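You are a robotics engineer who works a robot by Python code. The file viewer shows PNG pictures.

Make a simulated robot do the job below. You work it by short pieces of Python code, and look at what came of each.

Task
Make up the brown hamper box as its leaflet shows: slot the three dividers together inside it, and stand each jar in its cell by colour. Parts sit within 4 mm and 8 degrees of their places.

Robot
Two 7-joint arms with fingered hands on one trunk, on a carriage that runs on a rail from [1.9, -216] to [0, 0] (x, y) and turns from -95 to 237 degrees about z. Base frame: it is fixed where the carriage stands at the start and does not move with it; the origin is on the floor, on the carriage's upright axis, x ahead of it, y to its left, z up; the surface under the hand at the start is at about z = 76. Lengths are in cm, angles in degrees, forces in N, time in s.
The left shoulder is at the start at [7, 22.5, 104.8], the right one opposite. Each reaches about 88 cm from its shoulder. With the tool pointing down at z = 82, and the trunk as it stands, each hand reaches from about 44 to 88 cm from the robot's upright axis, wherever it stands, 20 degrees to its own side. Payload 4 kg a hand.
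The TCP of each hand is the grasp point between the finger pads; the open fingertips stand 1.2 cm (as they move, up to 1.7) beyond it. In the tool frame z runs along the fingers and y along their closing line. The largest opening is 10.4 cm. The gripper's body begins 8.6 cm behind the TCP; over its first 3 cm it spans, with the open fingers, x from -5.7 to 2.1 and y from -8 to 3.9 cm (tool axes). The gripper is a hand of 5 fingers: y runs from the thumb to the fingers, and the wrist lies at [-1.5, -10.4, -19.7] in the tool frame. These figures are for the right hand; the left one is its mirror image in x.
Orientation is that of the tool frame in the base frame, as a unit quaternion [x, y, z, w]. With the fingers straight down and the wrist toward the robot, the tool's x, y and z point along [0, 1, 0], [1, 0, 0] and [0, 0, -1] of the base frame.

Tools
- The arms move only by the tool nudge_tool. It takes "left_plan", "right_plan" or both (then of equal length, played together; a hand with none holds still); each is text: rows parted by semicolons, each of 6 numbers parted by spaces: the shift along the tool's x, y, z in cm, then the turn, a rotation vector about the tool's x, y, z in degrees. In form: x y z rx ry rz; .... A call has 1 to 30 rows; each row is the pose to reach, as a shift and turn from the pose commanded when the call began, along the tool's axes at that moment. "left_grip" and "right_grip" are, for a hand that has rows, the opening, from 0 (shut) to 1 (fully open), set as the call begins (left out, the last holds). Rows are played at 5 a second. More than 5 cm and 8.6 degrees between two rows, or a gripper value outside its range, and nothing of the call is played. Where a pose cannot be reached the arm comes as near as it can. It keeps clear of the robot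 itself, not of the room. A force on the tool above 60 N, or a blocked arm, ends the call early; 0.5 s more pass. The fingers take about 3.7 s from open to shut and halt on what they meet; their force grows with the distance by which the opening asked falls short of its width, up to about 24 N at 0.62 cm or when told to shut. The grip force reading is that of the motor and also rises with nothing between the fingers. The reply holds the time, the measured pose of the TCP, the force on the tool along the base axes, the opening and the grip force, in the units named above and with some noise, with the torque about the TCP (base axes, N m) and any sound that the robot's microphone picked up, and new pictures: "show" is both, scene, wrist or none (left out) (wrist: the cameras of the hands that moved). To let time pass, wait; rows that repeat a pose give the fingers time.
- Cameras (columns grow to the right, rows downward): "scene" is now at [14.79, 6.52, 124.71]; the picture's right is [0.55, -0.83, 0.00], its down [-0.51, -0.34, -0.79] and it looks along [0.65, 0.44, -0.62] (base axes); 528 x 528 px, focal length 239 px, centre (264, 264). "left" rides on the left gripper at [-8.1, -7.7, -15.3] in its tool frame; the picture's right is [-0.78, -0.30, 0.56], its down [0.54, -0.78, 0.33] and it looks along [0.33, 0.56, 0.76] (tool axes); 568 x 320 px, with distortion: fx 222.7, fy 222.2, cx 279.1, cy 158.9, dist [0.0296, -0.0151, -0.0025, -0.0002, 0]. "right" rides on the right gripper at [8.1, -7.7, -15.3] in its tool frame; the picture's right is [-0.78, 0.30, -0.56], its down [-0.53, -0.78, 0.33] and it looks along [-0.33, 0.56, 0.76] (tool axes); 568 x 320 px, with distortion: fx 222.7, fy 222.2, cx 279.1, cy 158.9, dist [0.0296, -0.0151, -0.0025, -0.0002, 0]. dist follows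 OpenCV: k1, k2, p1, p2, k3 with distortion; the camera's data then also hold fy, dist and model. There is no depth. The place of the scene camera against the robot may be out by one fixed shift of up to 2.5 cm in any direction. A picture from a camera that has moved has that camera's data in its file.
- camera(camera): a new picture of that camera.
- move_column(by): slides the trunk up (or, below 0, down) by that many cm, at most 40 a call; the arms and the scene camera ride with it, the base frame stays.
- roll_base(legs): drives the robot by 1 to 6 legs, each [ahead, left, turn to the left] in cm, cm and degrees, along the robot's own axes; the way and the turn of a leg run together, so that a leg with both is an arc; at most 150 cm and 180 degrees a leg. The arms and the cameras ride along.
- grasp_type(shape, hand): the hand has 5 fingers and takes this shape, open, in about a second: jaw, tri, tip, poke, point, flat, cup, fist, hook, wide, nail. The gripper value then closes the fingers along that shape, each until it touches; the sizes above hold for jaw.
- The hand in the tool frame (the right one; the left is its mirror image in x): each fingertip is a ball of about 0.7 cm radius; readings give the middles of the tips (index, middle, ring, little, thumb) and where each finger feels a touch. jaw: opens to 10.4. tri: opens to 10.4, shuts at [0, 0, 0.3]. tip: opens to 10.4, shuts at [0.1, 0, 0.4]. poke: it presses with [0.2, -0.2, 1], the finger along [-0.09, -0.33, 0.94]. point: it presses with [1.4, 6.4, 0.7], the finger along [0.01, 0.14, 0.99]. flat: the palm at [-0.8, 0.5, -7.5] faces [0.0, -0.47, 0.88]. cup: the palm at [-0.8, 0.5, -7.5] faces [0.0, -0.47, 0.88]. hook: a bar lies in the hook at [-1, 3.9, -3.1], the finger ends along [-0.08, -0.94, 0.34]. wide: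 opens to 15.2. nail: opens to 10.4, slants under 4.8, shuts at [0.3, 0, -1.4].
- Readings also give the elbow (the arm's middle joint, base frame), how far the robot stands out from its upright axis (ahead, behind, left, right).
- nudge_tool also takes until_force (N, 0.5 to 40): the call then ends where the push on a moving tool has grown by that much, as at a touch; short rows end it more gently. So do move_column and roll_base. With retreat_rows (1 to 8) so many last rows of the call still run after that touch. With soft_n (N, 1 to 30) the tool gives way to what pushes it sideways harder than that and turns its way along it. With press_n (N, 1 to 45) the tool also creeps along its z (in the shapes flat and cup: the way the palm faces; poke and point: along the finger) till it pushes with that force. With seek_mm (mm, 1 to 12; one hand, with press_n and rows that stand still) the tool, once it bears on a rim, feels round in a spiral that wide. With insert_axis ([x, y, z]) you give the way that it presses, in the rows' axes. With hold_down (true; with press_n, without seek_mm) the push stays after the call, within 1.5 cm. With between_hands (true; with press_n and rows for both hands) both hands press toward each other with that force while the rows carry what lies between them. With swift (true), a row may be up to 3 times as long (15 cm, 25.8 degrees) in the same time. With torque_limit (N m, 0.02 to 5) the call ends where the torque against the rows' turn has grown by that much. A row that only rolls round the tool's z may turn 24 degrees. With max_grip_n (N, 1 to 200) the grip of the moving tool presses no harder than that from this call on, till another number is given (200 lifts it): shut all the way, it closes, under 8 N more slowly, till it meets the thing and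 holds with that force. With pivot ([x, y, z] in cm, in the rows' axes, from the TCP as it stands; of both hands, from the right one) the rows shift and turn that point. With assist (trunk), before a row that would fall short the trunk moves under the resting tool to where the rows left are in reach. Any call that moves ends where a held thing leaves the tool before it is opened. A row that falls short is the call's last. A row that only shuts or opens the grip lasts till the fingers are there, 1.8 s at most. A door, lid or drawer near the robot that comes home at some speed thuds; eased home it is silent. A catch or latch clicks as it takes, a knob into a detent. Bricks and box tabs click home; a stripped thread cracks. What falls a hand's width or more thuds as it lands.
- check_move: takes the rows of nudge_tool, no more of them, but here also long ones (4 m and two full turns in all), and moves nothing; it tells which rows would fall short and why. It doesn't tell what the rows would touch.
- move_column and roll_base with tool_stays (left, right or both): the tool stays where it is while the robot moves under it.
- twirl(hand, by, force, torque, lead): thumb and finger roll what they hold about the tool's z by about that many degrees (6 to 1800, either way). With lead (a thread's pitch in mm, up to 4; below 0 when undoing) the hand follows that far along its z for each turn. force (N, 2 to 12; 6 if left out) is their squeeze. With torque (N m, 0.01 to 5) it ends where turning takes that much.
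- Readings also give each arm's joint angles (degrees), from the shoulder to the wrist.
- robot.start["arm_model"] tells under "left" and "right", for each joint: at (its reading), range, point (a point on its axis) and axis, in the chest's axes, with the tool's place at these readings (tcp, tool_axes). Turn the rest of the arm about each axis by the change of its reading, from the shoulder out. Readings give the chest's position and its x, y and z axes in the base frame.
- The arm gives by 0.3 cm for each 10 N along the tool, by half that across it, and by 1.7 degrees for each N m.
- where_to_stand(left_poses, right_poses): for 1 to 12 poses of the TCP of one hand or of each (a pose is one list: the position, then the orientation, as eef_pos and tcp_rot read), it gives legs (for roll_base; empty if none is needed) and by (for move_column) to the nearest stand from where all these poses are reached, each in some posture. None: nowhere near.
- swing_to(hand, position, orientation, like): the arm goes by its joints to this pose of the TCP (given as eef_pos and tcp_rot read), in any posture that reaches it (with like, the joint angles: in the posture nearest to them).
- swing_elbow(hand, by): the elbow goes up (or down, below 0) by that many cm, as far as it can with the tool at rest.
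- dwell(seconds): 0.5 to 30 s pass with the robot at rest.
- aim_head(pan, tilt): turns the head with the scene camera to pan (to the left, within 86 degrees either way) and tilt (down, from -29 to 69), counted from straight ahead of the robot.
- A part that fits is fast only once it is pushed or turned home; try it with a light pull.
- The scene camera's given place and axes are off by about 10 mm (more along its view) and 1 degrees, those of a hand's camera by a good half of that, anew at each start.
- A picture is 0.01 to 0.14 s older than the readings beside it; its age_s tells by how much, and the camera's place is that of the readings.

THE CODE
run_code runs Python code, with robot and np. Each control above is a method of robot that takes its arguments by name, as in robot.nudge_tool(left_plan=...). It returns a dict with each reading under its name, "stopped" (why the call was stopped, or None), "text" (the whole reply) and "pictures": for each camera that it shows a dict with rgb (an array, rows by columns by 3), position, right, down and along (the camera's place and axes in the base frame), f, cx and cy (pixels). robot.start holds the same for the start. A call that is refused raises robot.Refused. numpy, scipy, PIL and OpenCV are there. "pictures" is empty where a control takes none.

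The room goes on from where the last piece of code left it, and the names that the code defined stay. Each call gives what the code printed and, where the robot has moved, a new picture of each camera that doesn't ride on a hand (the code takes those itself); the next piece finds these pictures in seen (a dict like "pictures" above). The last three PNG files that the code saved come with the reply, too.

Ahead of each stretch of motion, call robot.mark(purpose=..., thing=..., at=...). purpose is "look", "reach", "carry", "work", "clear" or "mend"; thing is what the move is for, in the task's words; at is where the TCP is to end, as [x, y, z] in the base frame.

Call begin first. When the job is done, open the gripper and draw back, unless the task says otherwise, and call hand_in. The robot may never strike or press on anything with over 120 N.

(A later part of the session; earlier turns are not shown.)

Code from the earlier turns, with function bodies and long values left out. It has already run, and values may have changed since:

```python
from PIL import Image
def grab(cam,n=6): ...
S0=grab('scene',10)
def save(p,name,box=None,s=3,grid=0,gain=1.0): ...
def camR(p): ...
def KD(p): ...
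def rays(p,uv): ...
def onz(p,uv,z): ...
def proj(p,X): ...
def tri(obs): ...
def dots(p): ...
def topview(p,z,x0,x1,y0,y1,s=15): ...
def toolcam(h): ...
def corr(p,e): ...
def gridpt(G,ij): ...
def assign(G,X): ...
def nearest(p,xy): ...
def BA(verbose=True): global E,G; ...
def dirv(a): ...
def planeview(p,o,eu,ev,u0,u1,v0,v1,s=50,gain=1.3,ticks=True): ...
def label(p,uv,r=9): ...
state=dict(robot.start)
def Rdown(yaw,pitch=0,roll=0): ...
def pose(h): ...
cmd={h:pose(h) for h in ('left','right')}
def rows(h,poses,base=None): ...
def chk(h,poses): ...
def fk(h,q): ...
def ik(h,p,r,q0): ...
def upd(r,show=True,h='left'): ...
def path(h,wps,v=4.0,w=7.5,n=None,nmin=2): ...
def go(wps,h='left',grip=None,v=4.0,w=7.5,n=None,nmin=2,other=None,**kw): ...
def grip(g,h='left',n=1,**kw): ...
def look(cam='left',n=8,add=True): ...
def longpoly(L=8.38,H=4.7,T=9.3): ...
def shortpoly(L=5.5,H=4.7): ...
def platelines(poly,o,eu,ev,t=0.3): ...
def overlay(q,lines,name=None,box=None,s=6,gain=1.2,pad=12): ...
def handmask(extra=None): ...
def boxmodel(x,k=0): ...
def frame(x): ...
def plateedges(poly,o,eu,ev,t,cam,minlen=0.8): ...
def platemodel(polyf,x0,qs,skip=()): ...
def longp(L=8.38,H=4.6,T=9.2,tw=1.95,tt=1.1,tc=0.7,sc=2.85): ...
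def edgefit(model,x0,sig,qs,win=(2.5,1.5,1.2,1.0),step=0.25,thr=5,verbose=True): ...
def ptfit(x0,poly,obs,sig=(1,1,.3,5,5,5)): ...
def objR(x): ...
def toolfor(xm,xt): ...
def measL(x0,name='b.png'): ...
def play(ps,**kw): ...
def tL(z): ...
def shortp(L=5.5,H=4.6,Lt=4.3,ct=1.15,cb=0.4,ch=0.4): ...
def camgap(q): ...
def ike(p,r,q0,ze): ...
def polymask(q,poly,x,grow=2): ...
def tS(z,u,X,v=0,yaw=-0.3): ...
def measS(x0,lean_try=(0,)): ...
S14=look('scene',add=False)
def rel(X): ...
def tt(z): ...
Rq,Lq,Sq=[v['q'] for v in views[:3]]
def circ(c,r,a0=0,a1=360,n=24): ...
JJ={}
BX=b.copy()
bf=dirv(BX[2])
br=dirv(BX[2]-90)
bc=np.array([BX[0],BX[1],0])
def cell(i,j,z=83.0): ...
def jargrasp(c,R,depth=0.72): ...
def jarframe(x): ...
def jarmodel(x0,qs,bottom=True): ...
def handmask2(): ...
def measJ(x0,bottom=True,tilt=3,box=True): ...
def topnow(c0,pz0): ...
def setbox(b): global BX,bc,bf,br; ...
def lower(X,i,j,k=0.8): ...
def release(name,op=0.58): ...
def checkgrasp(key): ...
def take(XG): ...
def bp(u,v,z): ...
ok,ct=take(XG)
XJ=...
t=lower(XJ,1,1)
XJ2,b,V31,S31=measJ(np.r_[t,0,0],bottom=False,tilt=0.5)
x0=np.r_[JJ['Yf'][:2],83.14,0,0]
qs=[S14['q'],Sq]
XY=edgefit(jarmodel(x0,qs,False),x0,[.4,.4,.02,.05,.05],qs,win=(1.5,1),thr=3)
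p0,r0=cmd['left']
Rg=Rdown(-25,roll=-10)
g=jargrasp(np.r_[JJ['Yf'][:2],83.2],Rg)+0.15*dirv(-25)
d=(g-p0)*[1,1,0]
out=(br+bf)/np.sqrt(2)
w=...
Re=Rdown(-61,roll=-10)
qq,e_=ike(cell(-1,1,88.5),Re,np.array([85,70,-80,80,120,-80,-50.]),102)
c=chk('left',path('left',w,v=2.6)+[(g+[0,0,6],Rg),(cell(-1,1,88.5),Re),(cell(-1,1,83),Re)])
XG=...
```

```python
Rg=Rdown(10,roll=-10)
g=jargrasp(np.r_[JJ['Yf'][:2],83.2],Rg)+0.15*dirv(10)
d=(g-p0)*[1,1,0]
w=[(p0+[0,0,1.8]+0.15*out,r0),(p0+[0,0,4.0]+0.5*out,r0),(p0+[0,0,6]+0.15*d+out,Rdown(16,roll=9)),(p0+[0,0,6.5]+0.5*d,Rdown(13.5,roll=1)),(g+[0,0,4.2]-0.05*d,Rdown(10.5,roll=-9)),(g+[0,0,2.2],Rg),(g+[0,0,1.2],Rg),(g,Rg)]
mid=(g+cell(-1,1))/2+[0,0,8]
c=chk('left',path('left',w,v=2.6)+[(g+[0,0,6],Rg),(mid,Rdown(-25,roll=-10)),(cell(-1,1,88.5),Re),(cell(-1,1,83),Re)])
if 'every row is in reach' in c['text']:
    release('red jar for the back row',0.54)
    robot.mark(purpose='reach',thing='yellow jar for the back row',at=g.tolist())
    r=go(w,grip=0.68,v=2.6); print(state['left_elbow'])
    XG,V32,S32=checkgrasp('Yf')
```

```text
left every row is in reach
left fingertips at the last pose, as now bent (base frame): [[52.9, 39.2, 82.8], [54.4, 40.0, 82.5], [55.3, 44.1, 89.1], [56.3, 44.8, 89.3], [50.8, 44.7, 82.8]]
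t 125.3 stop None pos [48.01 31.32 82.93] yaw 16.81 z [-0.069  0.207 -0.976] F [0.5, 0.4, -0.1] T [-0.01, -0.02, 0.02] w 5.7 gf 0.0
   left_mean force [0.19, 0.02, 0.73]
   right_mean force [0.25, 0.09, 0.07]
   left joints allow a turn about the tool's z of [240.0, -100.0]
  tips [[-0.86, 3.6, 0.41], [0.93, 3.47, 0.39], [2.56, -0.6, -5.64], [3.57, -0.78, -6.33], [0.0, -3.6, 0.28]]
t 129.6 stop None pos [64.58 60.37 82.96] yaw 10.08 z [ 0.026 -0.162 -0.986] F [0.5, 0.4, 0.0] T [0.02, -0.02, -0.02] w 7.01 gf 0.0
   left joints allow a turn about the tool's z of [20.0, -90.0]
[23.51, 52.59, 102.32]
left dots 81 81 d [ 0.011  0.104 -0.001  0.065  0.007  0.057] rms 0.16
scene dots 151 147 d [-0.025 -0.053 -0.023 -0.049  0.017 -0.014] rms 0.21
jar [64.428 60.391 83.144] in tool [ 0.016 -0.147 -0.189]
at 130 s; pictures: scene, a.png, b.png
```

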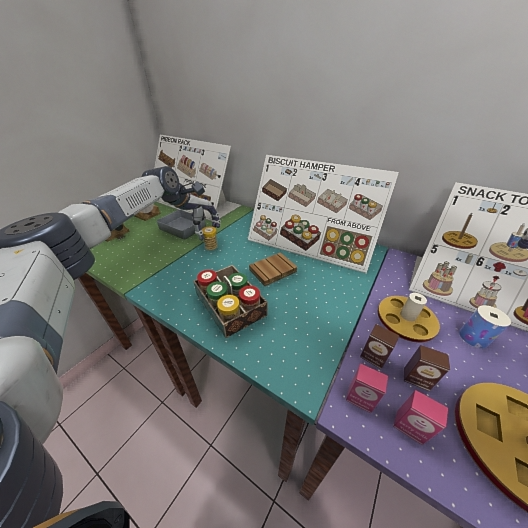

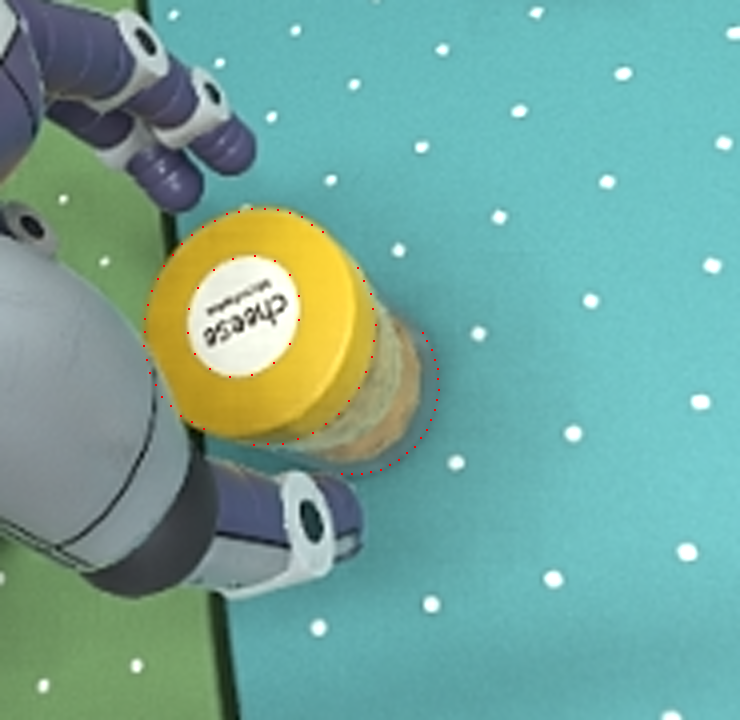

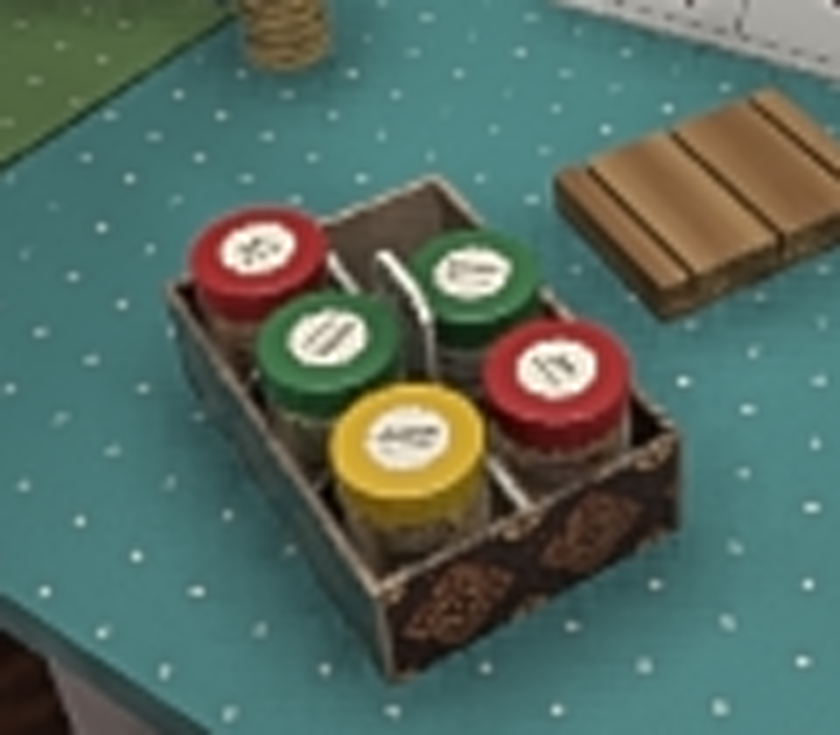

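```python
g=cmd['left'][0]-[0,0,0.22]
r=play([(g,Rg)]*5,left_grip=0.0,max_grip_n=14)
ok=sum(t is not None for t in r.get('left_touch',[]))>=3 and state['left_gripper_width']>3.9 and state['left_gripper_force']>10
if ok:
    p_,R_=pose('left'); ct=R_.inv().apply(XG[:3]-p_); ct[0]=-0.1; ct[1]=-0.15
    Re=Rdown(-61,roll=-10); off=-Re.apply(ct); e=cell(-1,1,88.9)+0.08*bf-0.1*br+off
    robot.mark(purpose='carry',thing='yellow jar for the back row',at=(cell(-1,1,83.5)+off).tolist())
    d=(e-g)*[1,1,0]
    w=[(g+[0,0,2],Rg),(g+[0,0,5]+0.09*d,Rdown(4,roll=-10)),(g+[0,0,8]+0.5*d,Rdown(-26,roll=-10)),(e+[0,0,1.9]-0.07*d,Rdown(-58,roll=-10)),(e+[0,0,0.8],Re),(e,Re)]
    r=go(w,v=2.2); p_,R_=pose('left'); print(cmd['left'][0],state['left_joint angles'])
    XJ,b,V33,S33=measJ(np.r_[p_+R_.apply(ct),0,0])
```

```text
t 131.0 stop None pos [64.59 60.45 82.75] yaw 10.08 z [ 0.026 -0.162 -0.986] F [-0.9, 0.1, -0.2] T [0.0, -0.01, 0.01] w 4.42 gf 13.8
   left_mean force [-0.03, 0.23, 0.15]
   left_touch [[-0.79, 2.33, 0.42], [0.72, 2.28, 0.35], None, None, [0.09, -2.61, 0.35]]
   right_mean force [0.14, -0.06, 0.07]
   left joints allow a turn about the tool's z of [20.0, -90.0]
t 134.6 stop None pos [52.53 41.94 88.44] yaw -60.73 z [-0.152 -0.079 -0.985] F [-0.2, 0.5, -0.5] T [0.03, 0.01, 0.02] w 4.22 gf 14.1
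   left_touch [[-0.86, 2.25, 0.21], [0.84, 2.25, 0.45], None, None, [-0.09, -2.63, 0.3]]
   left joints allow a turn about the tool's z of [50.0, -220.0]
[52.498 41.942 88.505] [82.1, 70.8, -73.7, 76.2, 120.5, -83.7, -52.2]
left dots 120 120 d [-0.001 -0.048  0.06  -0.028  0.041  0.223] rms 0.19
scene dots 132 130 d [-0.023 -0.056 -0.009 -0.054  0.013 -0.015] rms 0.20
fit [52.453 42.025 88.972 -0.557  0.665] 
 sd [0.022 0.015 0.032 0.311 0.23 ] n [70, 94] med px 0.16
box [ 47.453  37.782 -21.883] top rel -5.80 3.06 z 88.97 | bottom rel -5.73 2.98 z 81.77
at 135 s; pictures: scene, b.png, c.png
```

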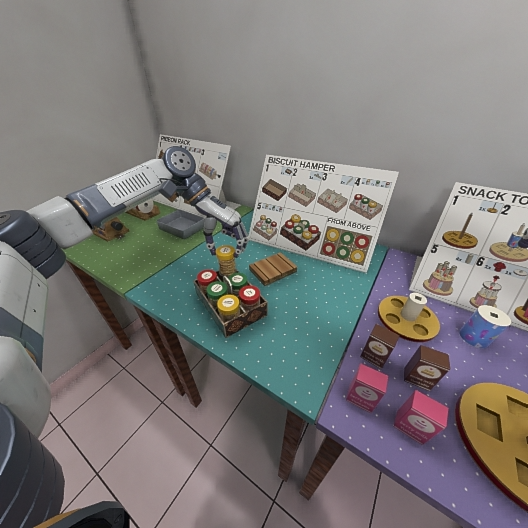

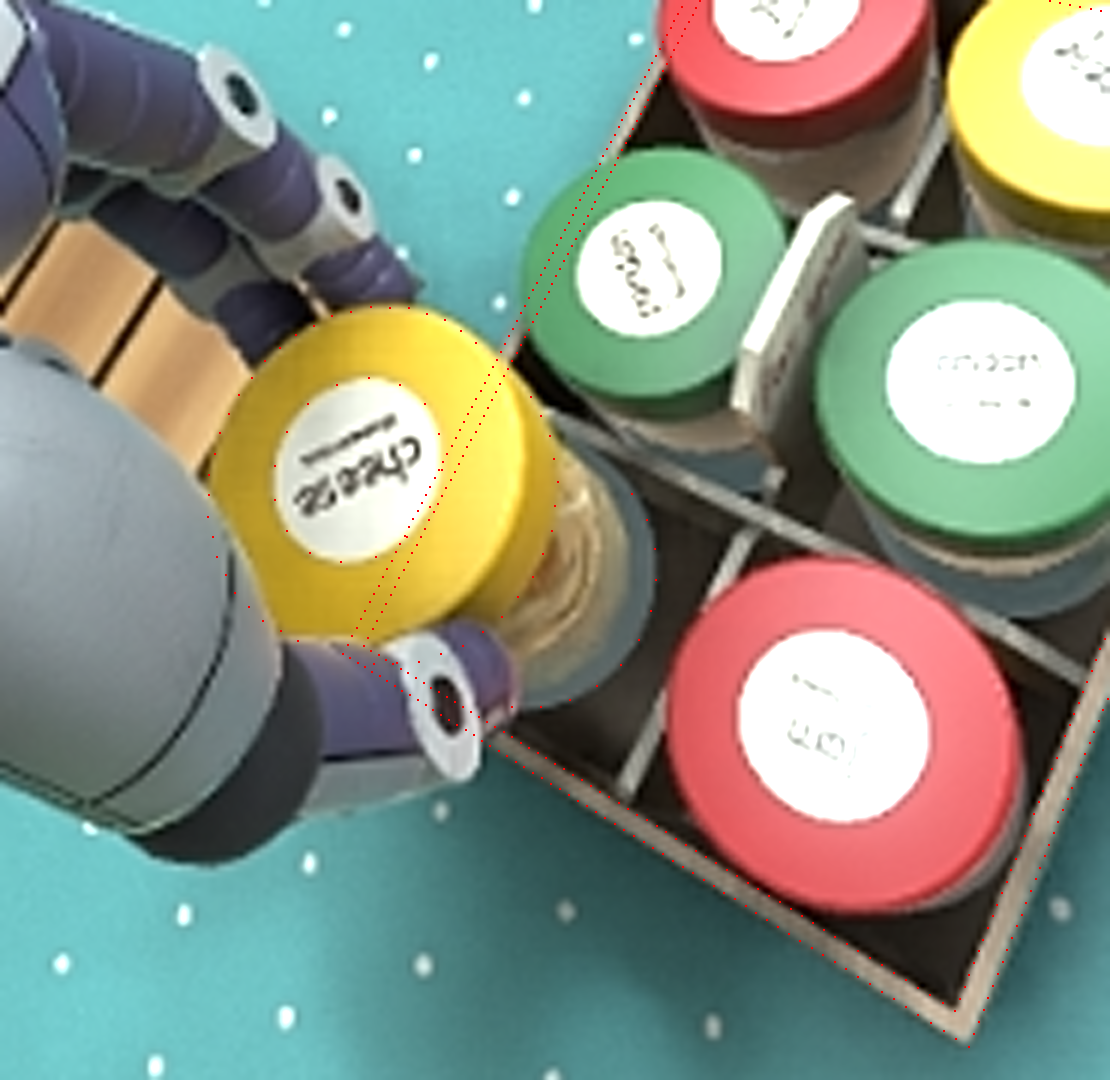

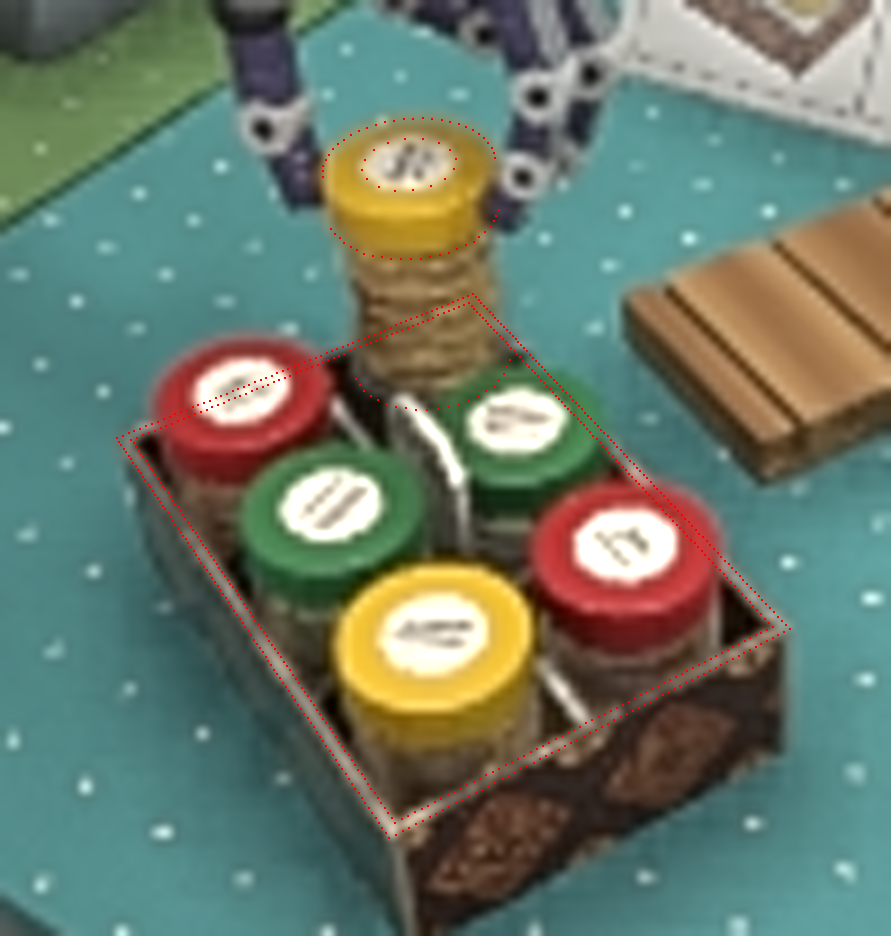

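```python
setbox(b)
t=lower(XJ,-1,1)
XJ2,b,V34,S34=measJ(np.r_[t,0,0],bottom=False,tilt=0.5)
```

```text
t 138.1 stop None pos [52.44 41.95 83.04] yaw -61.34 z [-0.146 -0.074 -0.987] F [-0.1, -0.6, 1.7] T [0.02, -0.01, 0.02] w 4.21 gf 14.5
   left_touch [[-0.79, 2.32, 0.33], [0.76, 2.29, 0.42], None, None, [0.08, -2.59, 0.27]]
   left joints allow a turn about the tool's z of [100.0, -230.0]
top now [52.36  42.034 83.572]
left dots 104 104 d [ 0.041 -0.004  0.016 -0.012 -0.014  0.05 ] rms 0.20
scene dots 127 127 d [-0.012 -0.06  -0.023 -0.057  0.006 -0.013] rms 0.19
fit [52.264 41.994 83.59  -0.067  0.215] 
 sd [0.023 0.015 0.036 0.468 0.443] n [51, 70] med px 0.14
box [ 47.444  37.779 -21.863] top rel -5.71 2.90 z 83.59 | bottom rel -5.70 2.88 z 76.39
at 138 s; pictures: scene, b.png, c.png
```

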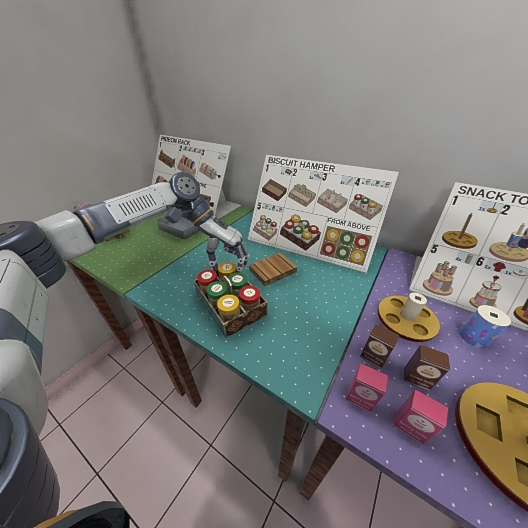

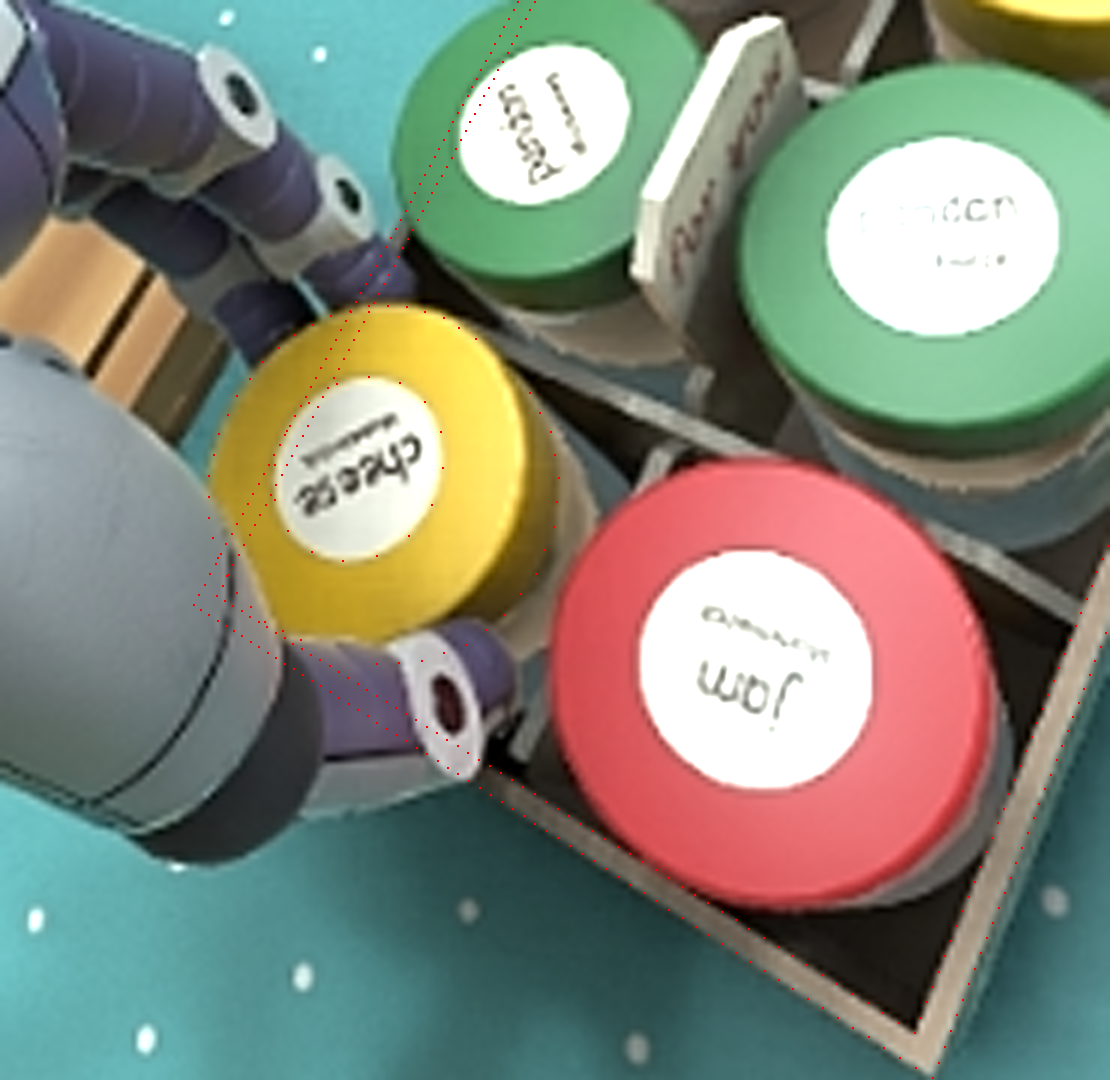

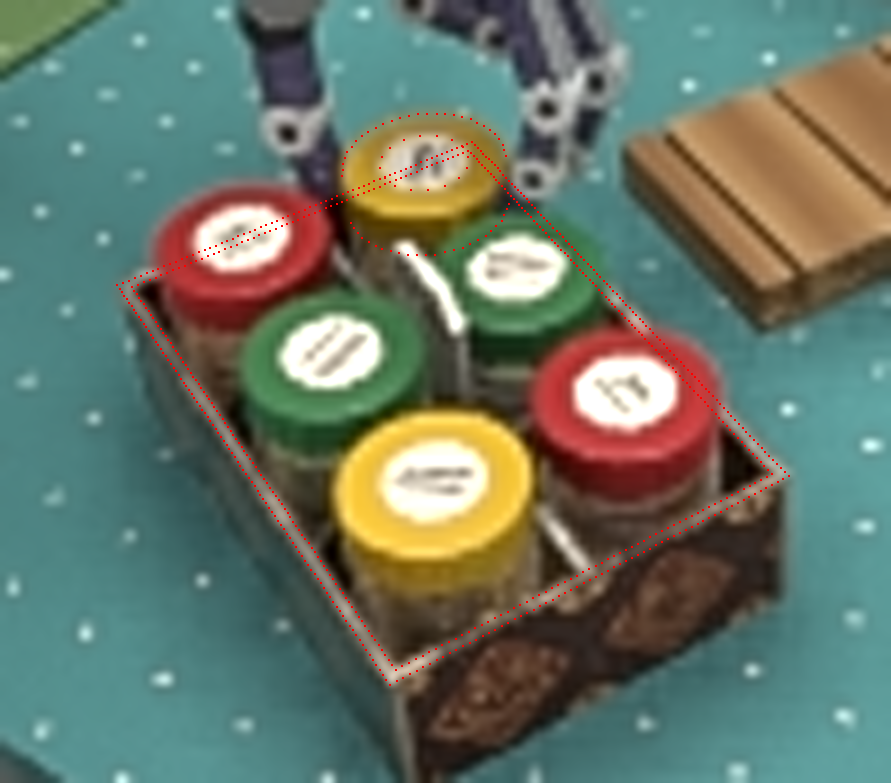

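```python
p0,r0=cmd['left']; out=(bf-br)/np.sqrt(2)
robot.mark(purpose='clear',thing='yellow jar for the back row',at=[48,49,100])
grip(0.54)
r=go([(p0+[0,0,1.8]+0.15*out,r0),(p0+[0,0,4.5]+0.6*out,r0),((48,49,100),Rdown(-40))],grip=1.0,v=2.2)
VF=look(add=False); SF=look('scene',add=False); qs=[VF['q'],SF['q']]
b=edgefit(boxmodel,BX,[.3,.3,1,.02,.02,.02,.01],qs,win=(1.3,1.0,0.8),verbose=False); setbox(b); print('box',b)
ls=[]
for j in (1,-1):
    for i in (-1,0,1):
        x0=np.r_[cell(i,j,83.5),0,0]; md=jarmodel(x0,qs,False)
        X=edgefit(md,x0,[.5,.5,.3,4,4],qs,win=(2,1.5,1),thr=3,verbose=False); d=X[:3]-cell(i,j,0); ls+=md(X,0)
        print(i,j,'off %.2f %.2f top %.2f tilt %.1f %.1f'%(d@br,d@bf,X[2],X[3],X[4]))
save(VF['p'],'l.png',None,2)
Image.fromarray(np.vstack([planeview(VF['q'],bc+[0,0,z],br,bf,-10,10,-7,7,45,1.3) for z in (80.88,83.5)])).save('a.png')
df=np.abs(SF['p']['rgb']-S0['rgb']).mean(-1)
Image.fromarray(np.hstack([np.uint8(S0['rgb']),np.uint8(SF['p']['rgb']),np.uint8(np.clip(np.dstack([df]*3)*3,0,255))])).save('b.png')
```

```text
t 139.4 stop None pos [52.33 42.03 82.84] yaw -61.09 z [-0.144 -0.072 -0.987] F [0.6, -0.7, -0.1] T [-0.02, 0.0, 0.03] w 5.64 gf 0.0
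   left_mean force [0.09, 0.15, 0.9]
   right_mean force [0.0, -0.1, 0.06]
   left joints allow a turn about the tool's z of [100.0, -230.0]
  tips [[-0.85, 3.55, 0.4], [0.77, 3.49, 0.39], [2.44, -0.75, -5.65], [3.54, -0.78, -6.29], [-0.04, -3.56, 0.33]]
t 142.2 stop None pos [ 48.    48.76 100.05] yaw -40.05 z [-0.004 -0.002 -1.   ] F [0.1, 0.1, 0.1] T [-0.02, -0.01, -0.01] w 9.64 gf 0.1
   left joints allow a turn about the tool's z of [60.0, -110.0]
left dots 168 168 d [ 0.014 -0.016 -0.014  0.035  0.177 -0.054] rms 0.16
scene dots 153 150 d [-0.01  -0.05  -0.023 -0.044  0.011 -0.   ] rms 0.21
box [ 47.447  37.77  -21.946  80.953   8.796   5.997   0.326]
-1 1 off 0.02 -0.02 top 83.59 tilt 0.8 0.1
0 1 off -0.04 -0.08 top 83.62 tilt 0.4 0.2
1 1 off 0.10 -0.12 top 83.61 tilt 0.3 0.8
-1 -1 off 0.02 -0.09 top 83.54 tilt -1.1 0.5
0 -1 off 0.06 -0.05 top 83.60 tilt 1.1 0.7
1 -1 off 0.04 0.00 top 83.62 tilt 0.3 0.4
at 145 s; pictures: scene, l.png, a.png, b.png
```

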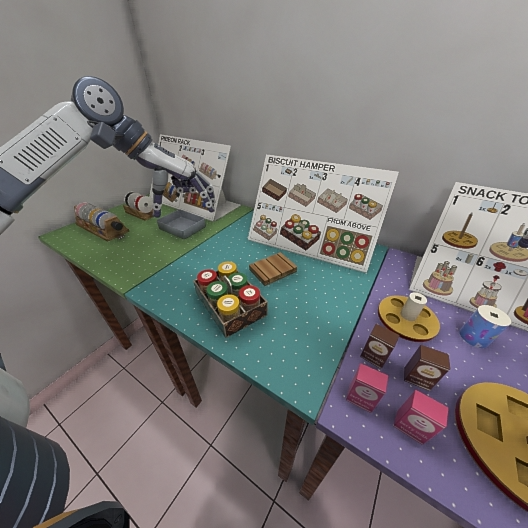

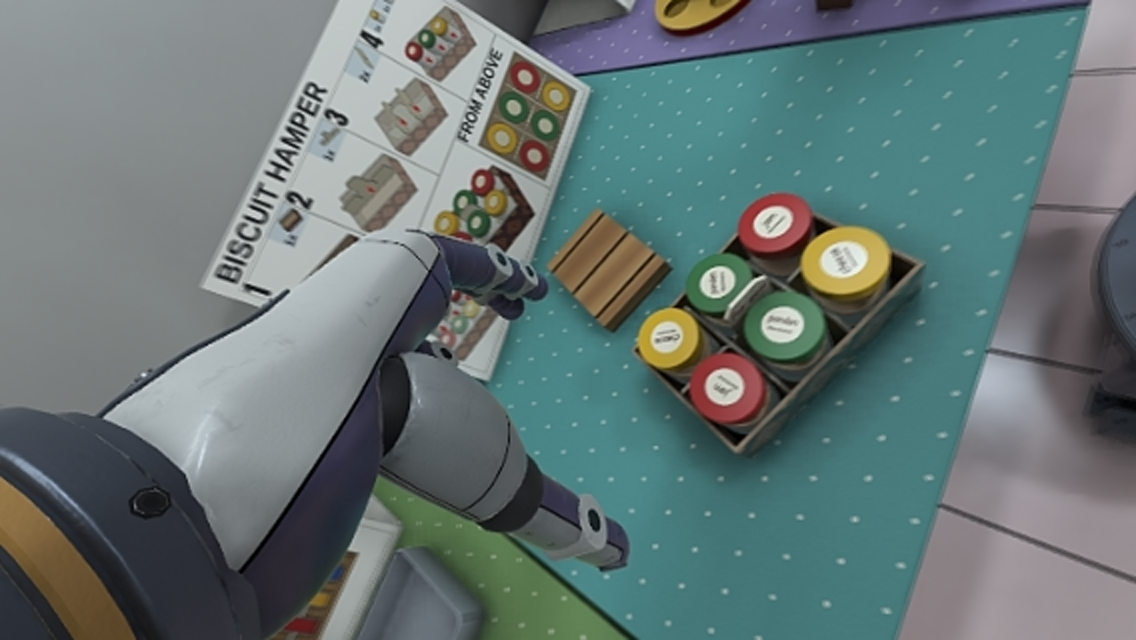

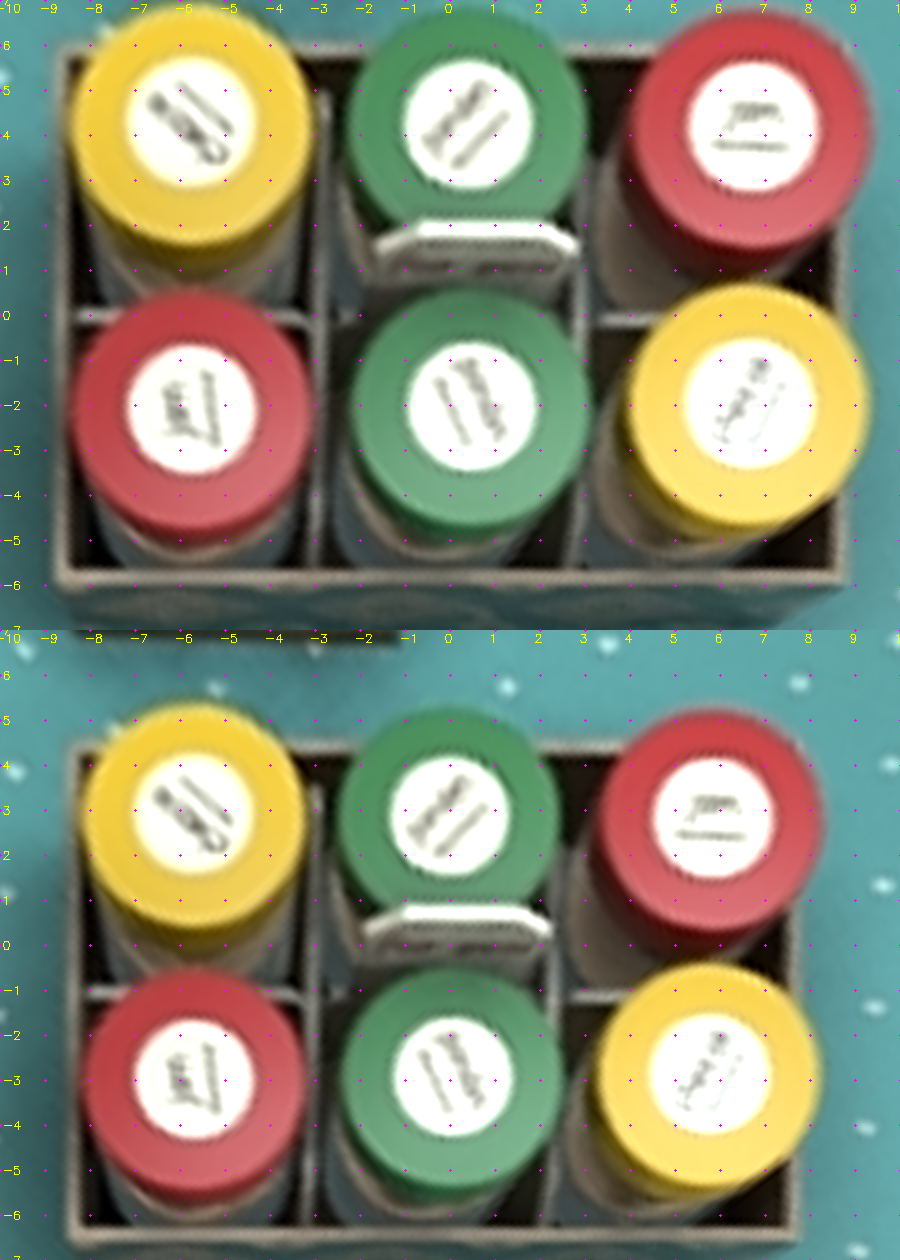

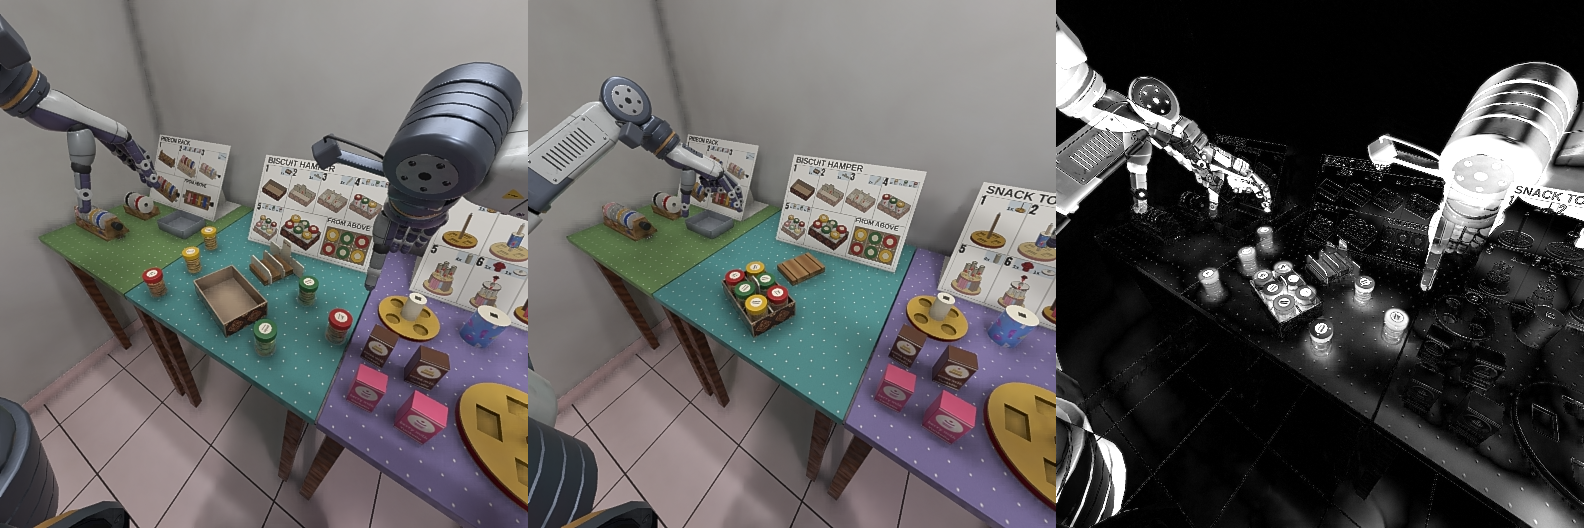

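Request:
hand_in()

```text
Handed in.
```

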